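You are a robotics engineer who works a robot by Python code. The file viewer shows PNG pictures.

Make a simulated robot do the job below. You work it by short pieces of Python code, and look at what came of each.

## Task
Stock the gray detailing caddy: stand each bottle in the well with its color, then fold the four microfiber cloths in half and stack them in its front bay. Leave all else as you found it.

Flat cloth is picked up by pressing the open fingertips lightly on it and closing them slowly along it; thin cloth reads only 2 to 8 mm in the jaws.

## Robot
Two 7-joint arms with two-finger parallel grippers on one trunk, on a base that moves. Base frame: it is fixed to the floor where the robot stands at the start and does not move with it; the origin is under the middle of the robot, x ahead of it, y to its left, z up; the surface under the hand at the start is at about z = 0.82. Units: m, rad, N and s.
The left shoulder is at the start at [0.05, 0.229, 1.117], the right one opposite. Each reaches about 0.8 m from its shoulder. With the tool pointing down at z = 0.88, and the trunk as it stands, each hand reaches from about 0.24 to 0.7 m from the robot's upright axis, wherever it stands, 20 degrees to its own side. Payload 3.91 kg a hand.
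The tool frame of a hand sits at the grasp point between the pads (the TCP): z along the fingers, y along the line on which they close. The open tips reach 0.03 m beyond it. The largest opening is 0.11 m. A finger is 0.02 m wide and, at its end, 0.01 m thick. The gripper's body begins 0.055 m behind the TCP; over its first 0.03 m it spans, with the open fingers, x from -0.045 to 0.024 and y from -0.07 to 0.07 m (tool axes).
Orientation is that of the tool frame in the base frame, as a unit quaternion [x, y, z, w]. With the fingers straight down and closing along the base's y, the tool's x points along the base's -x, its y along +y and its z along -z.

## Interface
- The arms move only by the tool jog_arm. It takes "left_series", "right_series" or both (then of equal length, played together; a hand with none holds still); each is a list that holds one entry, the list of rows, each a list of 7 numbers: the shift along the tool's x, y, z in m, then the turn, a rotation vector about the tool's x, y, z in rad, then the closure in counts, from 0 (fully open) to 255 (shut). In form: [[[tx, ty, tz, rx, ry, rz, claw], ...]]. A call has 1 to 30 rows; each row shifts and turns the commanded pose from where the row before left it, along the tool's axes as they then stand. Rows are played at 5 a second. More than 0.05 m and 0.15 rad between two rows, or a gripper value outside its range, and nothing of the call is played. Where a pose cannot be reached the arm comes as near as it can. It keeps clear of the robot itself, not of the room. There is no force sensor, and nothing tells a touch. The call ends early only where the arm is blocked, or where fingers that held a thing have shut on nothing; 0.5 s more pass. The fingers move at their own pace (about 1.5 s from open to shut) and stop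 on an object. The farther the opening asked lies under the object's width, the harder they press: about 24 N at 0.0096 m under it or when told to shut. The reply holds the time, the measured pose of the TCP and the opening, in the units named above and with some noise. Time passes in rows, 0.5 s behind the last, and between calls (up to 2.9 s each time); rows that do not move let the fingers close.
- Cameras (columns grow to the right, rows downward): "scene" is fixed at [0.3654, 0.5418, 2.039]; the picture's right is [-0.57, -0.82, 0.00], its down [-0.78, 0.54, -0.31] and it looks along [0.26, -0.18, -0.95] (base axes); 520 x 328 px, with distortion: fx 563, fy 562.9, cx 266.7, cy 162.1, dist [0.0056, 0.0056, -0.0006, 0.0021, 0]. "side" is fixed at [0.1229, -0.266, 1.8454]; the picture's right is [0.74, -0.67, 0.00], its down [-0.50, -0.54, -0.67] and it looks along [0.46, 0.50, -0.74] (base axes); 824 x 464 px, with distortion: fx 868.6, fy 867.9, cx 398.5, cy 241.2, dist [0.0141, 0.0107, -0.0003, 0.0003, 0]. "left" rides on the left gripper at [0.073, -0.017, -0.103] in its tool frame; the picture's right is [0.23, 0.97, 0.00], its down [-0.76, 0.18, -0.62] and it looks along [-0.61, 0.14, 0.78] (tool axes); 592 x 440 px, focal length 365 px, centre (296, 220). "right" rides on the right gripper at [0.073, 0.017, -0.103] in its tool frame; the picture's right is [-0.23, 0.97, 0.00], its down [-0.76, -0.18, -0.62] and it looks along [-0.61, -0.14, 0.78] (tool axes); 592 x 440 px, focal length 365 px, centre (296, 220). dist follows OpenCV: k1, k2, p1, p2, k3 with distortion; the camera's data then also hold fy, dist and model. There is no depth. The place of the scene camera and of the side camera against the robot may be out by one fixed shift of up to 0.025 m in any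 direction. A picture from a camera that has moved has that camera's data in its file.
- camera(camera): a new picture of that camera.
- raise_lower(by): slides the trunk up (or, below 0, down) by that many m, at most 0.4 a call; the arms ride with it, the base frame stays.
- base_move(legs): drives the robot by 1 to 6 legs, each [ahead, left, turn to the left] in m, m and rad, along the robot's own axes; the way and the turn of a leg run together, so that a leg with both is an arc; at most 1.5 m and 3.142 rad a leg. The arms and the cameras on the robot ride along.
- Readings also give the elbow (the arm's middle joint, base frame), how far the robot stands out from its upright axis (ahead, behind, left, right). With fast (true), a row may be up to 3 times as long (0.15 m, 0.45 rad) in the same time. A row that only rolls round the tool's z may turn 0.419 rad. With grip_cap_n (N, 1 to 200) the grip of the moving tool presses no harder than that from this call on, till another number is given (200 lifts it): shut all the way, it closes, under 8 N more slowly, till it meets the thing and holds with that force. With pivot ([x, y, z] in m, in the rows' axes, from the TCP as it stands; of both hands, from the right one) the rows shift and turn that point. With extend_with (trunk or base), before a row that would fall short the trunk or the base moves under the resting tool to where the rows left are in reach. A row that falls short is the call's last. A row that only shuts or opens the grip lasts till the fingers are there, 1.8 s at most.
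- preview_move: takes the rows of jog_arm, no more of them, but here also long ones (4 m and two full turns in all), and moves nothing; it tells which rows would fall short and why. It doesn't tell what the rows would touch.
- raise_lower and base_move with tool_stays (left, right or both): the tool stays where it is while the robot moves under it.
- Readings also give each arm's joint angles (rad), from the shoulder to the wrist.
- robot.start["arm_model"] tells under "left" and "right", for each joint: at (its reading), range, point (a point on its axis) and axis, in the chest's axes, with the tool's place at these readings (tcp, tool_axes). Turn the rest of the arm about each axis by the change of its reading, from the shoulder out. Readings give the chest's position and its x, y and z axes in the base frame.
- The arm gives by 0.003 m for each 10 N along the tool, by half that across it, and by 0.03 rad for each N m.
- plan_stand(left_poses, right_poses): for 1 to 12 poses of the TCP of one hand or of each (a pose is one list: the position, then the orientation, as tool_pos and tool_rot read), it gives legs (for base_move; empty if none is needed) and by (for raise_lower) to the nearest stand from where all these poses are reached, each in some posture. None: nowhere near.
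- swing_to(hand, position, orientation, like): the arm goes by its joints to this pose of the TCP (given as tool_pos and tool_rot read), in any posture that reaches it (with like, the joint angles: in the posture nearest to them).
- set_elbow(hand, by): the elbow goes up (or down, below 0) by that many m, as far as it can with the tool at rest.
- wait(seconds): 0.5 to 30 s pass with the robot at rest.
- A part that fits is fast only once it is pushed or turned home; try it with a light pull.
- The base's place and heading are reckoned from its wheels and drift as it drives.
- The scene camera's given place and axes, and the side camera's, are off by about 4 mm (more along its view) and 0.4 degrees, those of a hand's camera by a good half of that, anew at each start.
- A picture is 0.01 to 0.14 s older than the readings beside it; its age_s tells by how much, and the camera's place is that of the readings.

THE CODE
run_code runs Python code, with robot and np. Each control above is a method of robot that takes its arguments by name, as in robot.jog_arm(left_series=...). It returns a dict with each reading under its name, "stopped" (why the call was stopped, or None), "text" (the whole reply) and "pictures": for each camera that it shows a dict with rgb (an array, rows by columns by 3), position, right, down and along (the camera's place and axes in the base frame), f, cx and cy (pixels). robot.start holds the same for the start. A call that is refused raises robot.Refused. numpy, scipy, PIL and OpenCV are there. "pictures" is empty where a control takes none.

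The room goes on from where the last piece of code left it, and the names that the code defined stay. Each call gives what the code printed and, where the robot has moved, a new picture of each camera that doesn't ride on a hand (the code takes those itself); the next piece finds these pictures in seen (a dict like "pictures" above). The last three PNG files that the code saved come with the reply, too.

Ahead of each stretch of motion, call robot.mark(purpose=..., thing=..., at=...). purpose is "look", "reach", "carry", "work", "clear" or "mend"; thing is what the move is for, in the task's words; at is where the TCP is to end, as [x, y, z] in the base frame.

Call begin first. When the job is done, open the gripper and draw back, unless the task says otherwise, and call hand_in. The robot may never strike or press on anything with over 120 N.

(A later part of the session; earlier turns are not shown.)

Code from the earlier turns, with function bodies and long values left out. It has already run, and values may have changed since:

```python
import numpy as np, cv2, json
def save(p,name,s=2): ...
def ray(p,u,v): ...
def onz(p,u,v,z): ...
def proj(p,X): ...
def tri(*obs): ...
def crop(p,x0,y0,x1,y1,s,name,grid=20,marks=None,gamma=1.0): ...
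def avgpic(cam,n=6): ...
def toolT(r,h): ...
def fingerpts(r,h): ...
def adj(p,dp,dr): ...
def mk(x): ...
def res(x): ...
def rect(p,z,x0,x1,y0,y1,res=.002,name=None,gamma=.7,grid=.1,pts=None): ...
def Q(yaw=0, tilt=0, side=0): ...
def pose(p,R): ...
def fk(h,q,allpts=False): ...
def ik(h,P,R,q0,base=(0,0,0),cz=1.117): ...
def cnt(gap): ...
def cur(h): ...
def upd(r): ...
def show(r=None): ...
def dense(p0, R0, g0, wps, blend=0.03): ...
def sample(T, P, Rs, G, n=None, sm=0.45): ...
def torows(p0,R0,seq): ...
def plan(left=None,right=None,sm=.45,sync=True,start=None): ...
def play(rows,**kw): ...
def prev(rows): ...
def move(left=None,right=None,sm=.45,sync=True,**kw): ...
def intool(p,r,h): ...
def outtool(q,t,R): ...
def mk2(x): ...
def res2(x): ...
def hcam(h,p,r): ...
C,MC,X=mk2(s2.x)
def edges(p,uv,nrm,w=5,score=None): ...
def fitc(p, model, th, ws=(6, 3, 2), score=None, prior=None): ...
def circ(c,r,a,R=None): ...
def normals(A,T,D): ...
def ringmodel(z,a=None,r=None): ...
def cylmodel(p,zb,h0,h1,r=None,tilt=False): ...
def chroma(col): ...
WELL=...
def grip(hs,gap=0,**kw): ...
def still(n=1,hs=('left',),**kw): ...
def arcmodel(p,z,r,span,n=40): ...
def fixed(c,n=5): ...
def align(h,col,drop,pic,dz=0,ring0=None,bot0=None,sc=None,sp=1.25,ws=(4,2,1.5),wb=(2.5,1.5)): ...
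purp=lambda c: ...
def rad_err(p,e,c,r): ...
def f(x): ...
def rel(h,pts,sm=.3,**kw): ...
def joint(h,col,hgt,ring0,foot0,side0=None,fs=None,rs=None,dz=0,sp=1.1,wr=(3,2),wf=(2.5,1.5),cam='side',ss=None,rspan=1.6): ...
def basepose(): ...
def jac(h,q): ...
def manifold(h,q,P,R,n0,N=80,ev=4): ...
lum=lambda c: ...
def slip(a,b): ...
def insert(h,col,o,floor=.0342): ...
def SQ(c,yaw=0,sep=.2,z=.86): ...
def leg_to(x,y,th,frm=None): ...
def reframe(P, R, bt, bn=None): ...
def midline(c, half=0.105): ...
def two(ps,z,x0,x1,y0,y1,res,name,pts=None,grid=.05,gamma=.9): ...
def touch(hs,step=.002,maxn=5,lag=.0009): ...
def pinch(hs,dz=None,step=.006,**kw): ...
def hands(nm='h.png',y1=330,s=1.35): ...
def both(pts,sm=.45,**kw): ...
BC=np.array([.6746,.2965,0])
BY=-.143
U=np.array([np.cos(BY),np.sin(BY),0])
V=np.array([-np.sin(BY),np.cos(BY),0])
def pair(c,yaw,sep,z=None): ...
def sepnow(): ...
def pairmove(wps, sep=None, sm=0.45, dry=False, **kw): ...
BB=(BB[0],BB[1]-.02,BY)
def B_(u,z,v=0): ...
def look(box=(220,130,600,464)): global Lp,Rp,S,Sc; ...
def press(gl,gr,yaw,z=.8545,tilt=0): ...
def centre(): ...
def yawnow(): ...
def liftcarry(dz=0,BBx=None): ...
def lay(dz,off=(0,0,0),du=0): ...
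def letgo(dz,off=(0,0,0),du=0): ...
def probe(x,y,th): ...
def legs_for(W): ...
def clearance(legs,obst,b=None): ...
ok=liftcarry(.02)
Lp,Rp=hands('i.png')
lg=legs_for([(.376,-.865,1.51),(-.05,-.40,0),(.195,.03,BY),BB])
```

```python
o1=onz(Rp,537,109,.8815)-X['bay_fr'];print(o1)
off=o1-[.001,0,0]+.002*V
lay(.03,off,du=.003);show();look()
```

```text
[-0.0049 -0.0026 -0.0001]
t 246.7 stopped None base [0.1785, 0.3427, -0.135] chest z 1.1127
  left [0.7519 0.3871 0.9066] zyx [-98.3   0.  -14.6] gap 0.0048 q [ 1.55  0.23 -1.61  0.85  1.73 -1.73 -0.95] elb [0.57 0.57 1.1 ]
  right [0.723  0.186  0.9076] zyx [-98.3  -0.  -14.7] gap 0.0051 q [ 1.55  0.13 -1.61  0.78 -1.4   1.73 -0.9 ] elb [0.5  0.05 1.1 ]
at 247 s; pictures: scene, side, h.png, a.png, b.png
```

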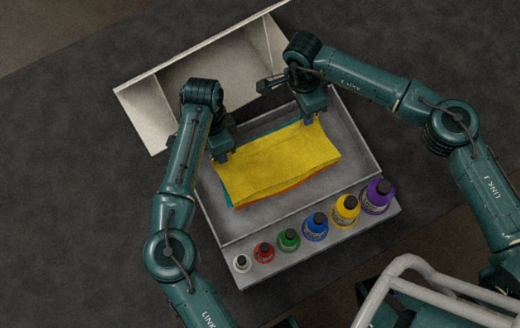

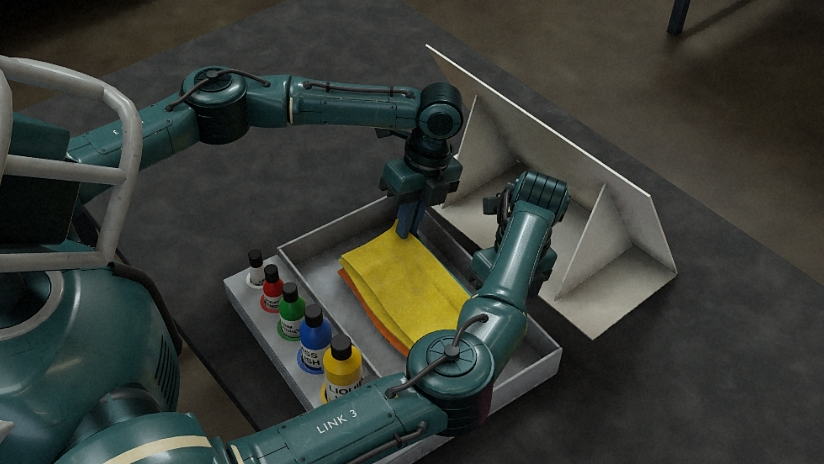

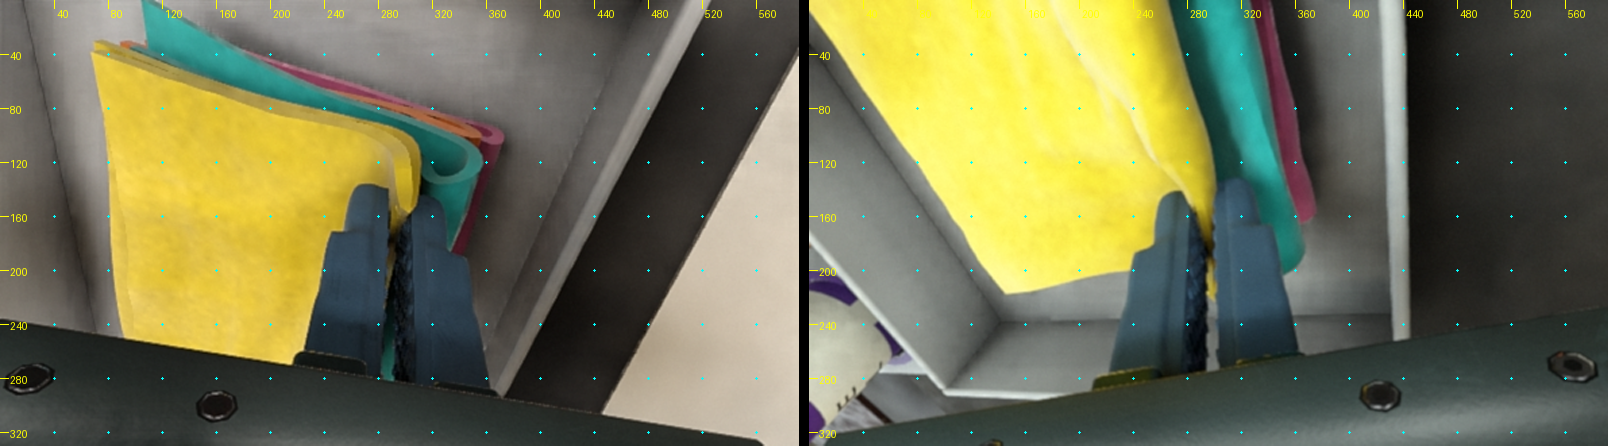

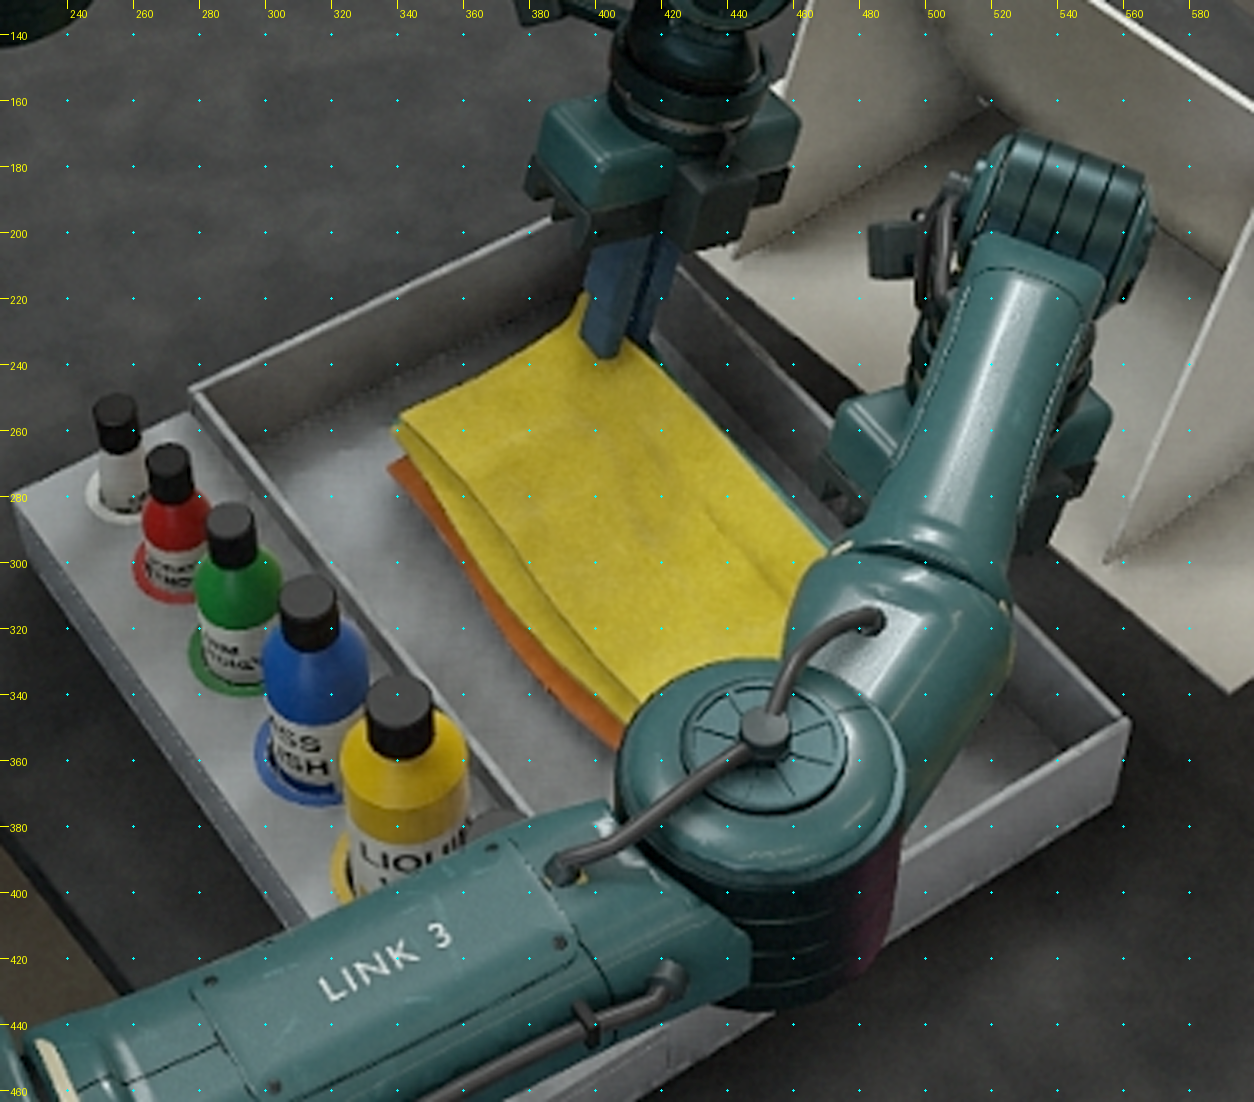

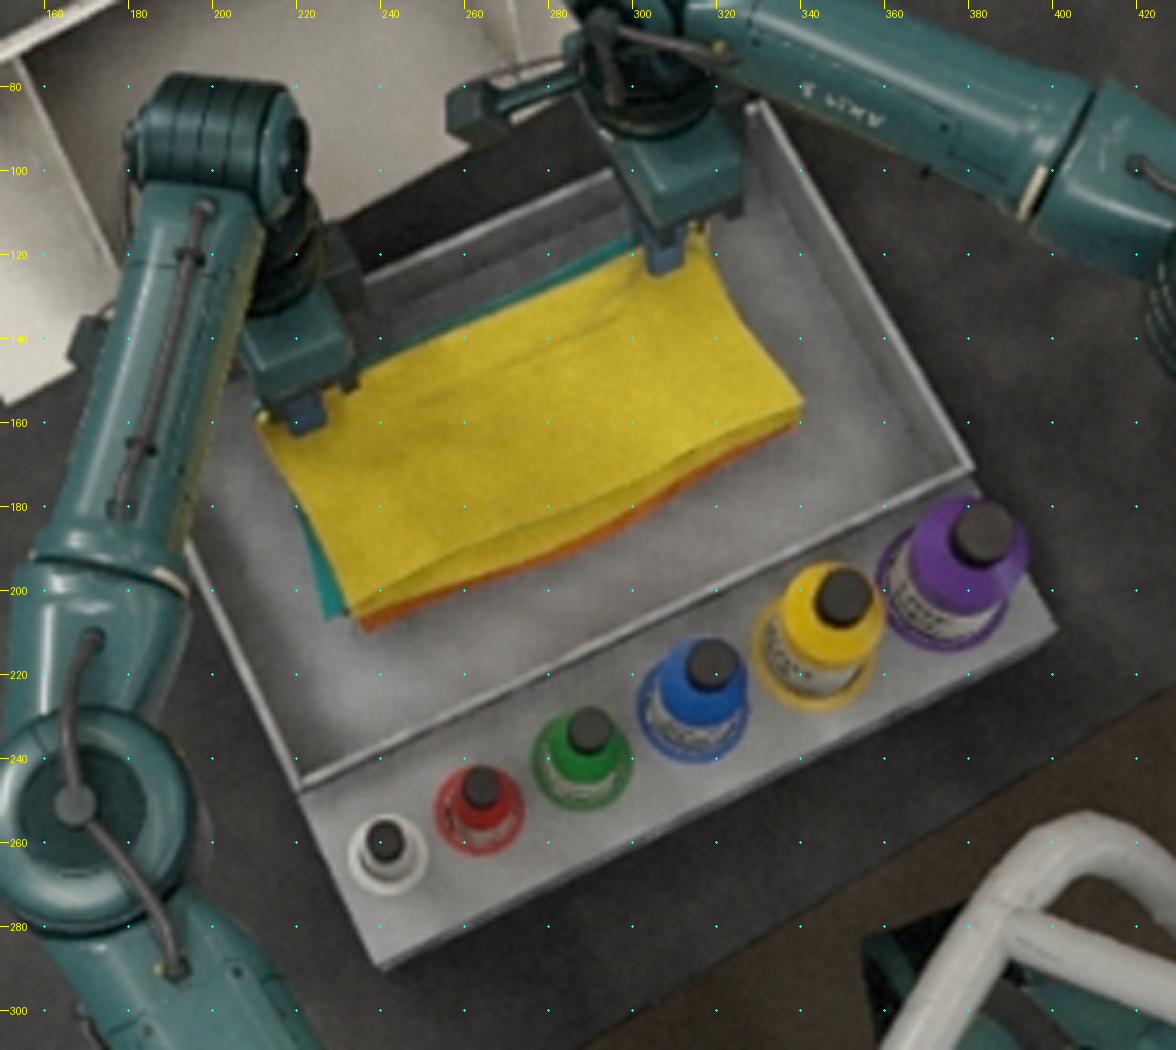

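```python
robot.mark(purpose='clear',thing='yellow cloth',at=[.762,.386,.975])
letgo(.03,off,du=.003);show();look()
```

```text
t 249.6 stopped None base [0.1785, 0.3427, -0.135] chest z 1.1115
  left [0.7607 0.3857 0.9759] zyx [-98.4  -0.1  -0.1] gap 0.0507 q [ 1.7   0.35 -1.61  1.13  1.67 -1.62 -0.8 ] elb [0.56 0.61 1.15]
  right [0.7322 0.1837 0.9743] zyx [-98.1  -0.   -0.3] gap 0.0504 q [ 1.68  0.25 -1.59  1.07 -1.48  1.63 -0.75] elb [0.49 0.01 1.14]
at 250 s; pictures: scene, side, h.png, a.png, b.png
```

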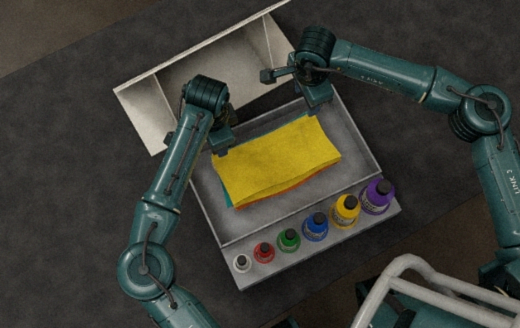

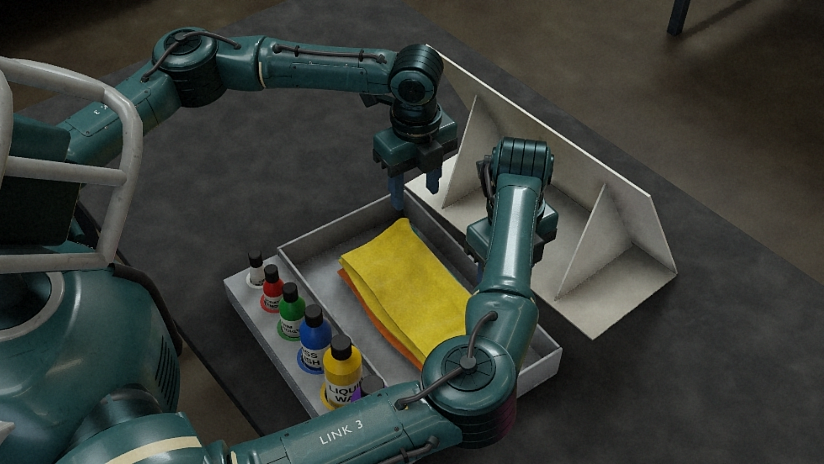

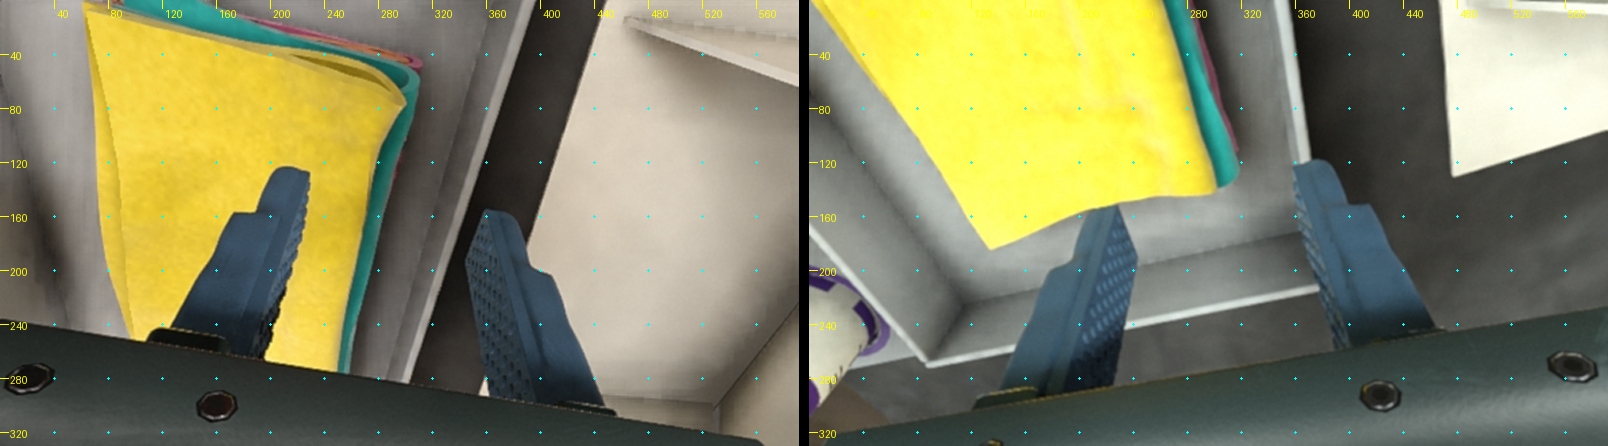

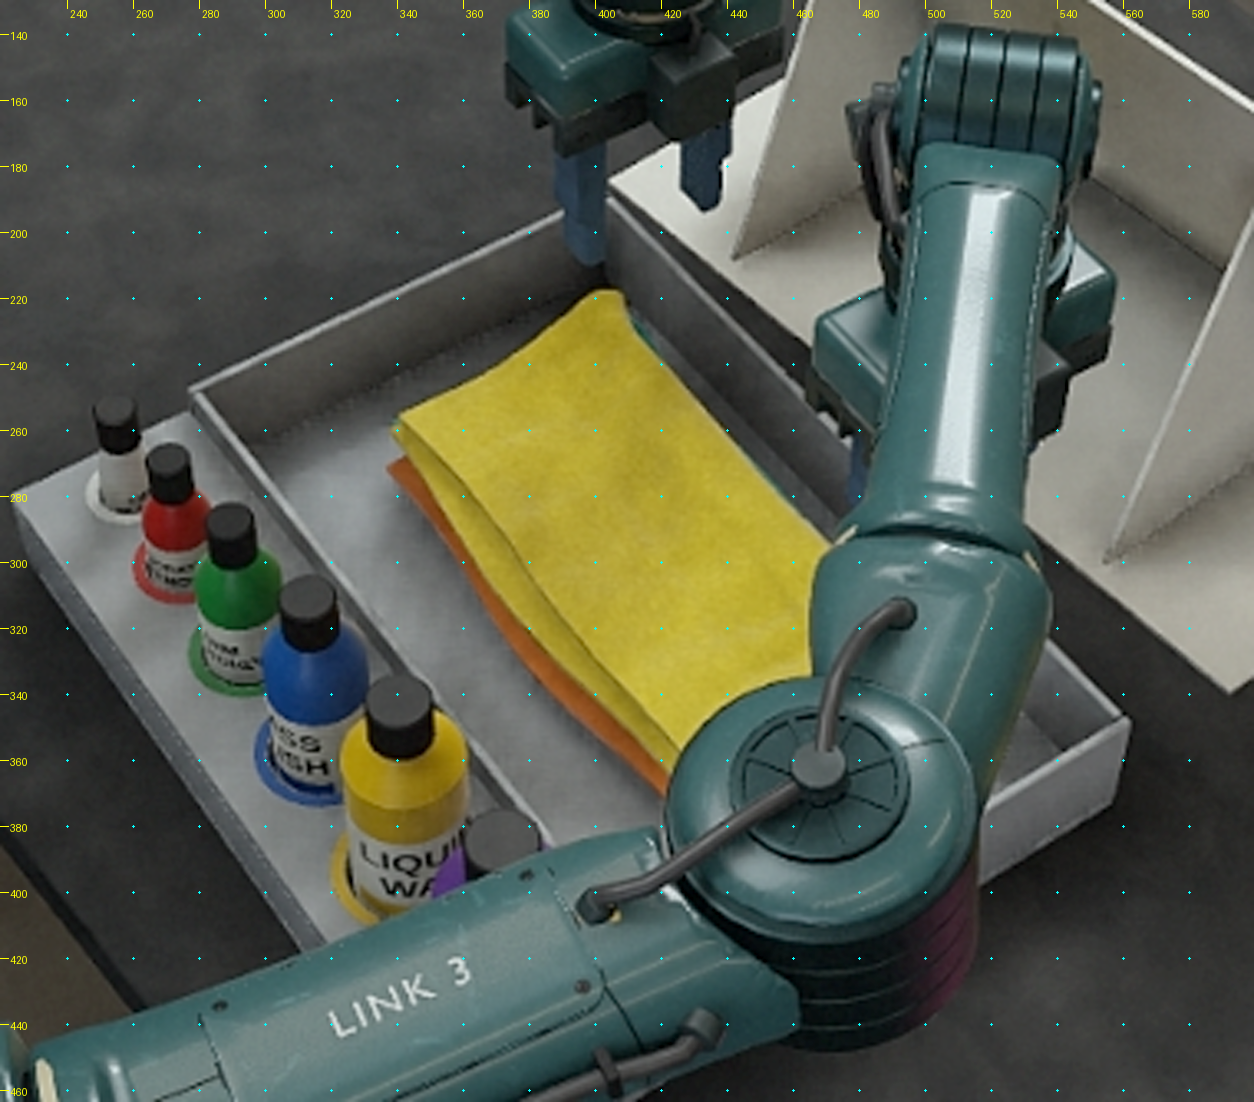

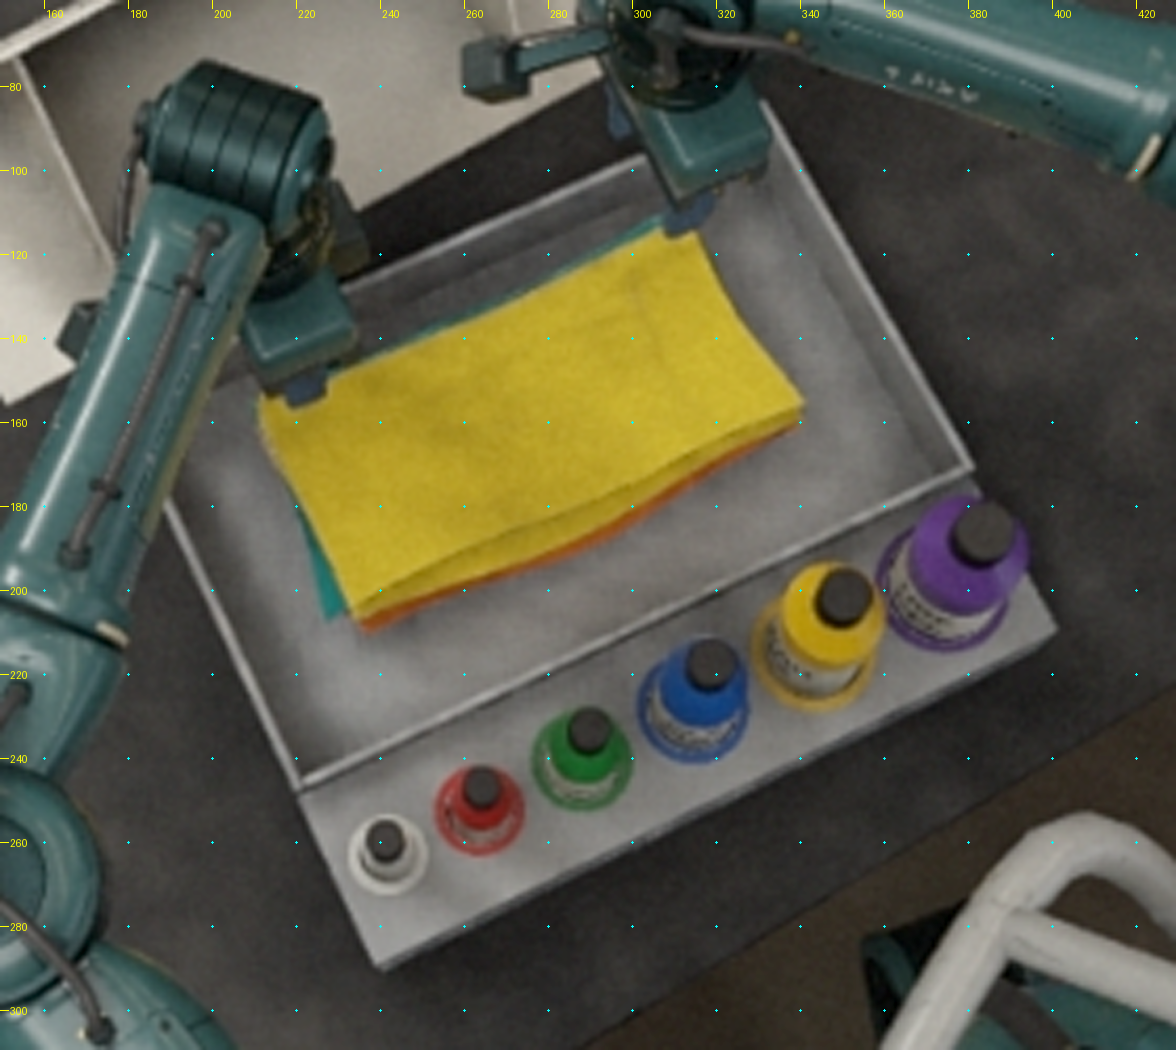

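```python
robot.mark(purpose='clear',thing='caddy',at=[.60,.68,1.07])
pl=cur('left')[0];pr=cur('right')[0]
rows=plan(left=[(pl+[-.02,.04,.05],None,.07,.18),((.60,.68,1.07),None,.11,.22)],right=[(pr+[-.02,-.04,.05],None,.07,.18),((.54,-.12,1.07),None,.11,.22)])
t=prev(rows);print(t)
if t.startswith('every'): play(rows)
show()
S=fixed('side',6);Sc=fixed('scene',6)
caps={'white':.9164,'red':.932,'green':.9479,'blue':.9606,'yellow':.9697,'purple':.972}
P=[np.r_[WELL[k][:2],z+.007] for k,z in caps.items()]+[X[k] for k in('bay_fl','bay_fr','bay_nl','bay_nr','c_nl','c_nr','sign_nl')]
crop(S,210,160,600,464,3.6,'a.png',grid=0,gamma=.8,marks=proj(S,P));crop(Sc,140,60,430,310,4.2,'b.png',grid=0,gamma=.8,marks=proj(Sc,P))
rect(Sc,.86,.5,.86,.06,.54,.0005,'c.png',grid=.05)
```

```text
every row is in reach
t 252.6 stopped None base [0.1785, 0.3427, -0.135] chest z 1.1136
  left [0.5994 0.6791 1.0703] zyx [-98.2  -0.   -0.2] gap 0.1089 q [ 1.88  1.35 -1.44  1.89  1.78 -1.96 -0.99] elb [0.38 0.85 1.14]
  right [ 0.5391 -0.1197  1.0698] zyx [-98.1  -0.1  -0.4] gap 0.1101 q [ 1.87  1.24 -1.48  1.67 -1.43  1.94 -1.1 ] elb [ 0.27 -0.19  1.15]
at 253 s; pictures: scene, side, a.png, b.png, c.png
```

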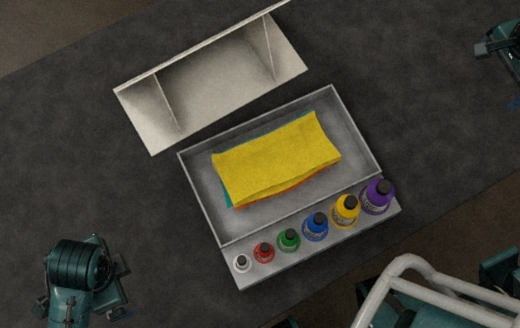

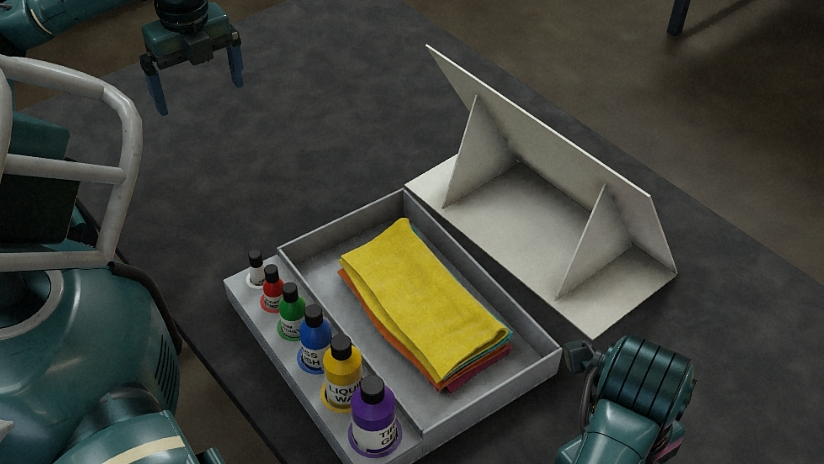

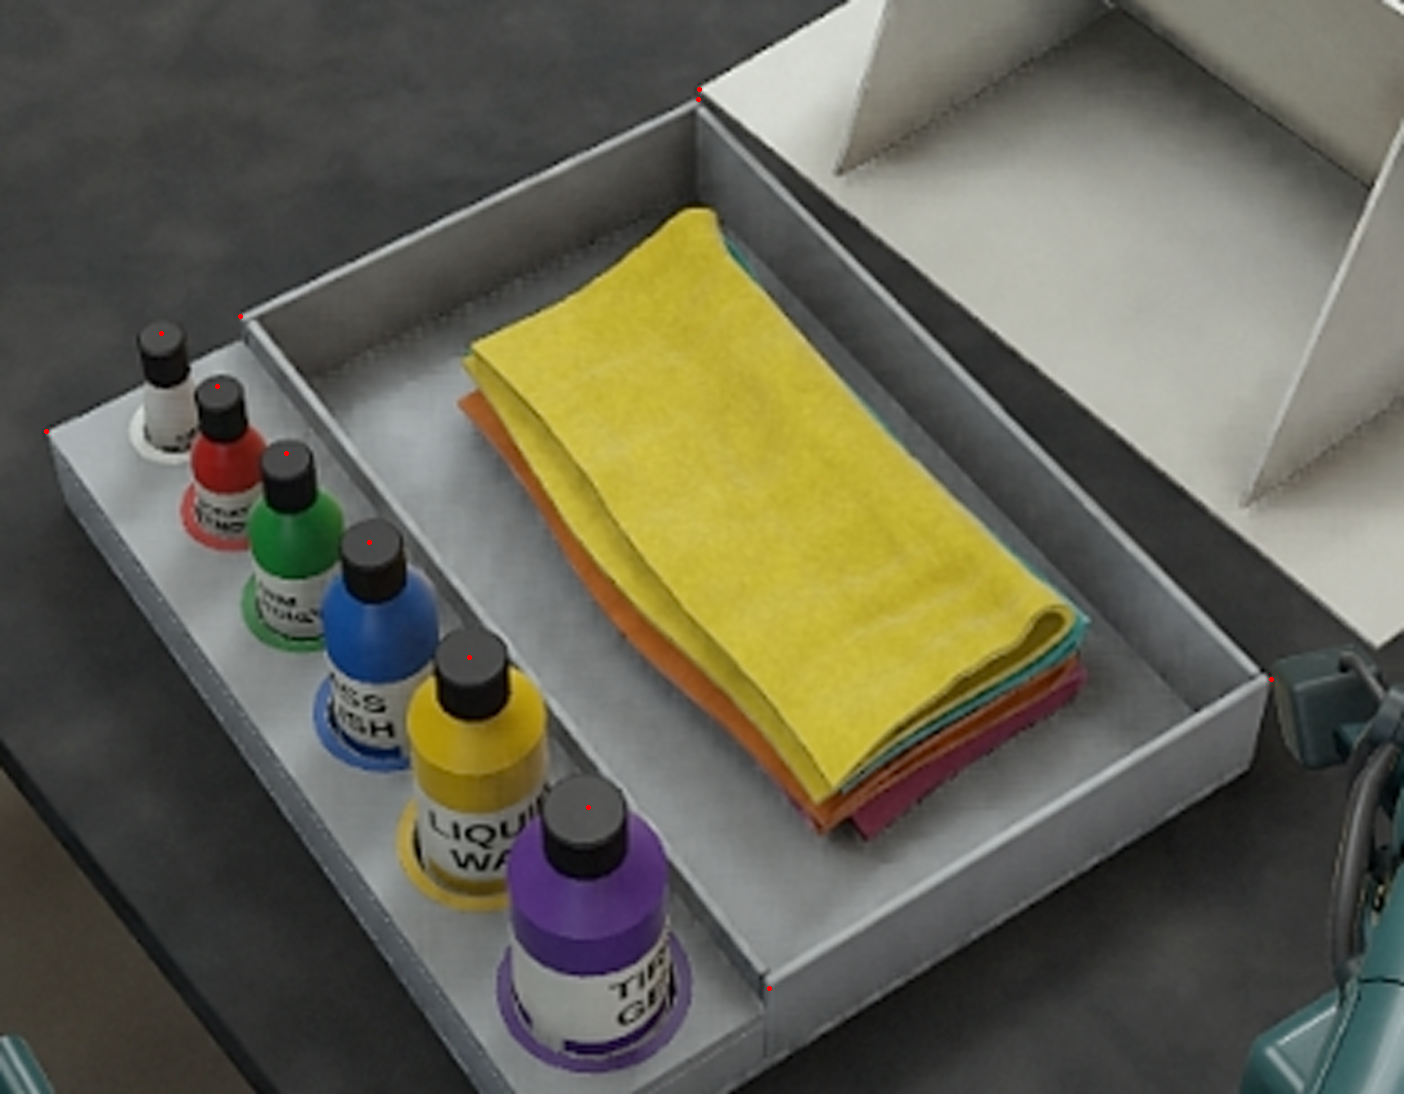

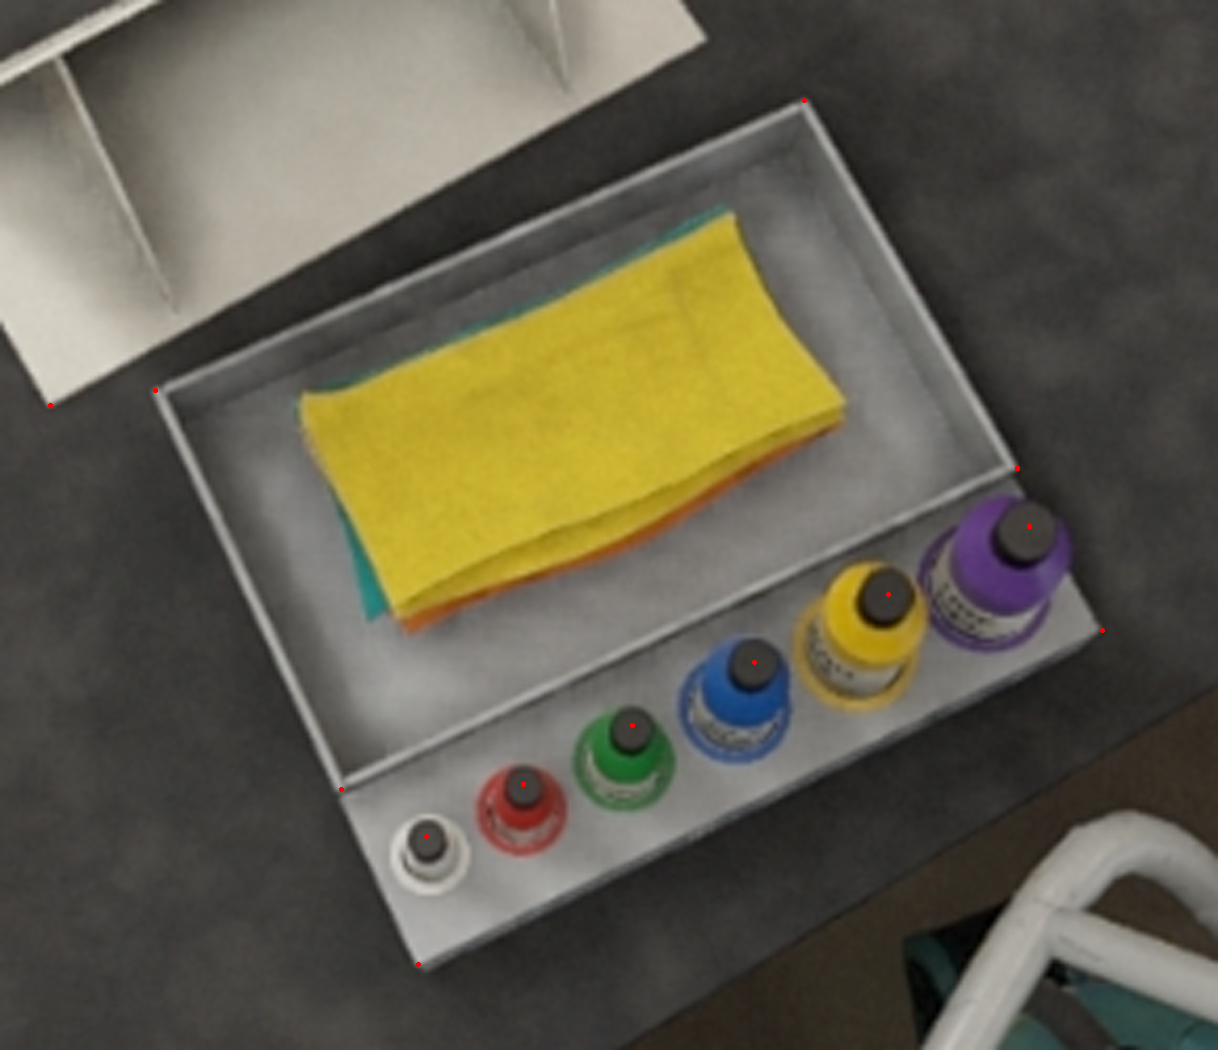

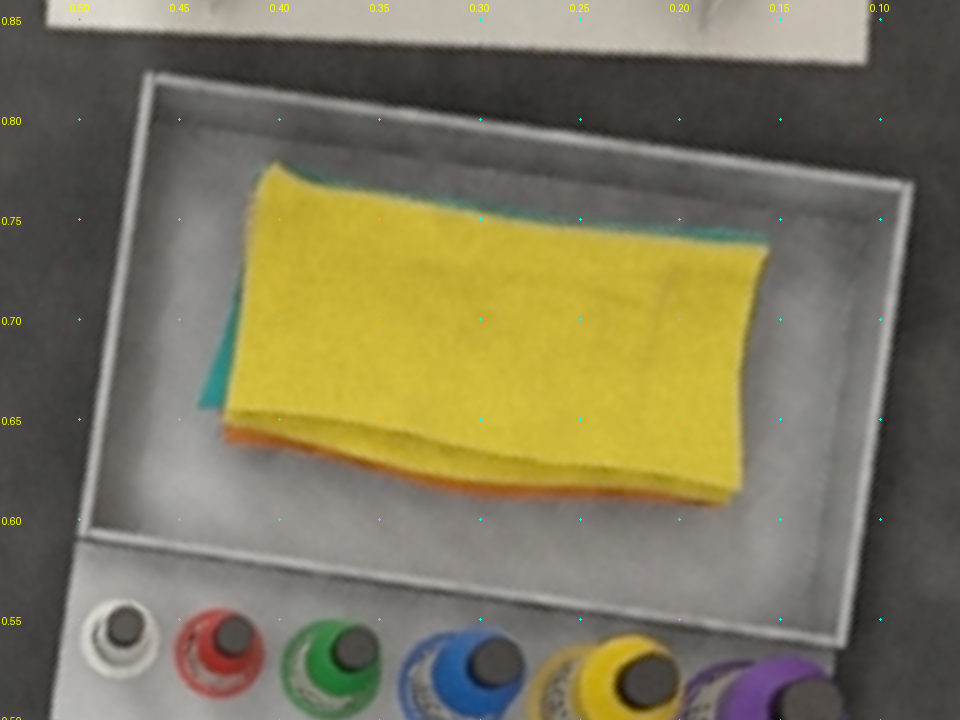

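Request:
hand_in()

```text
Handed in.
```

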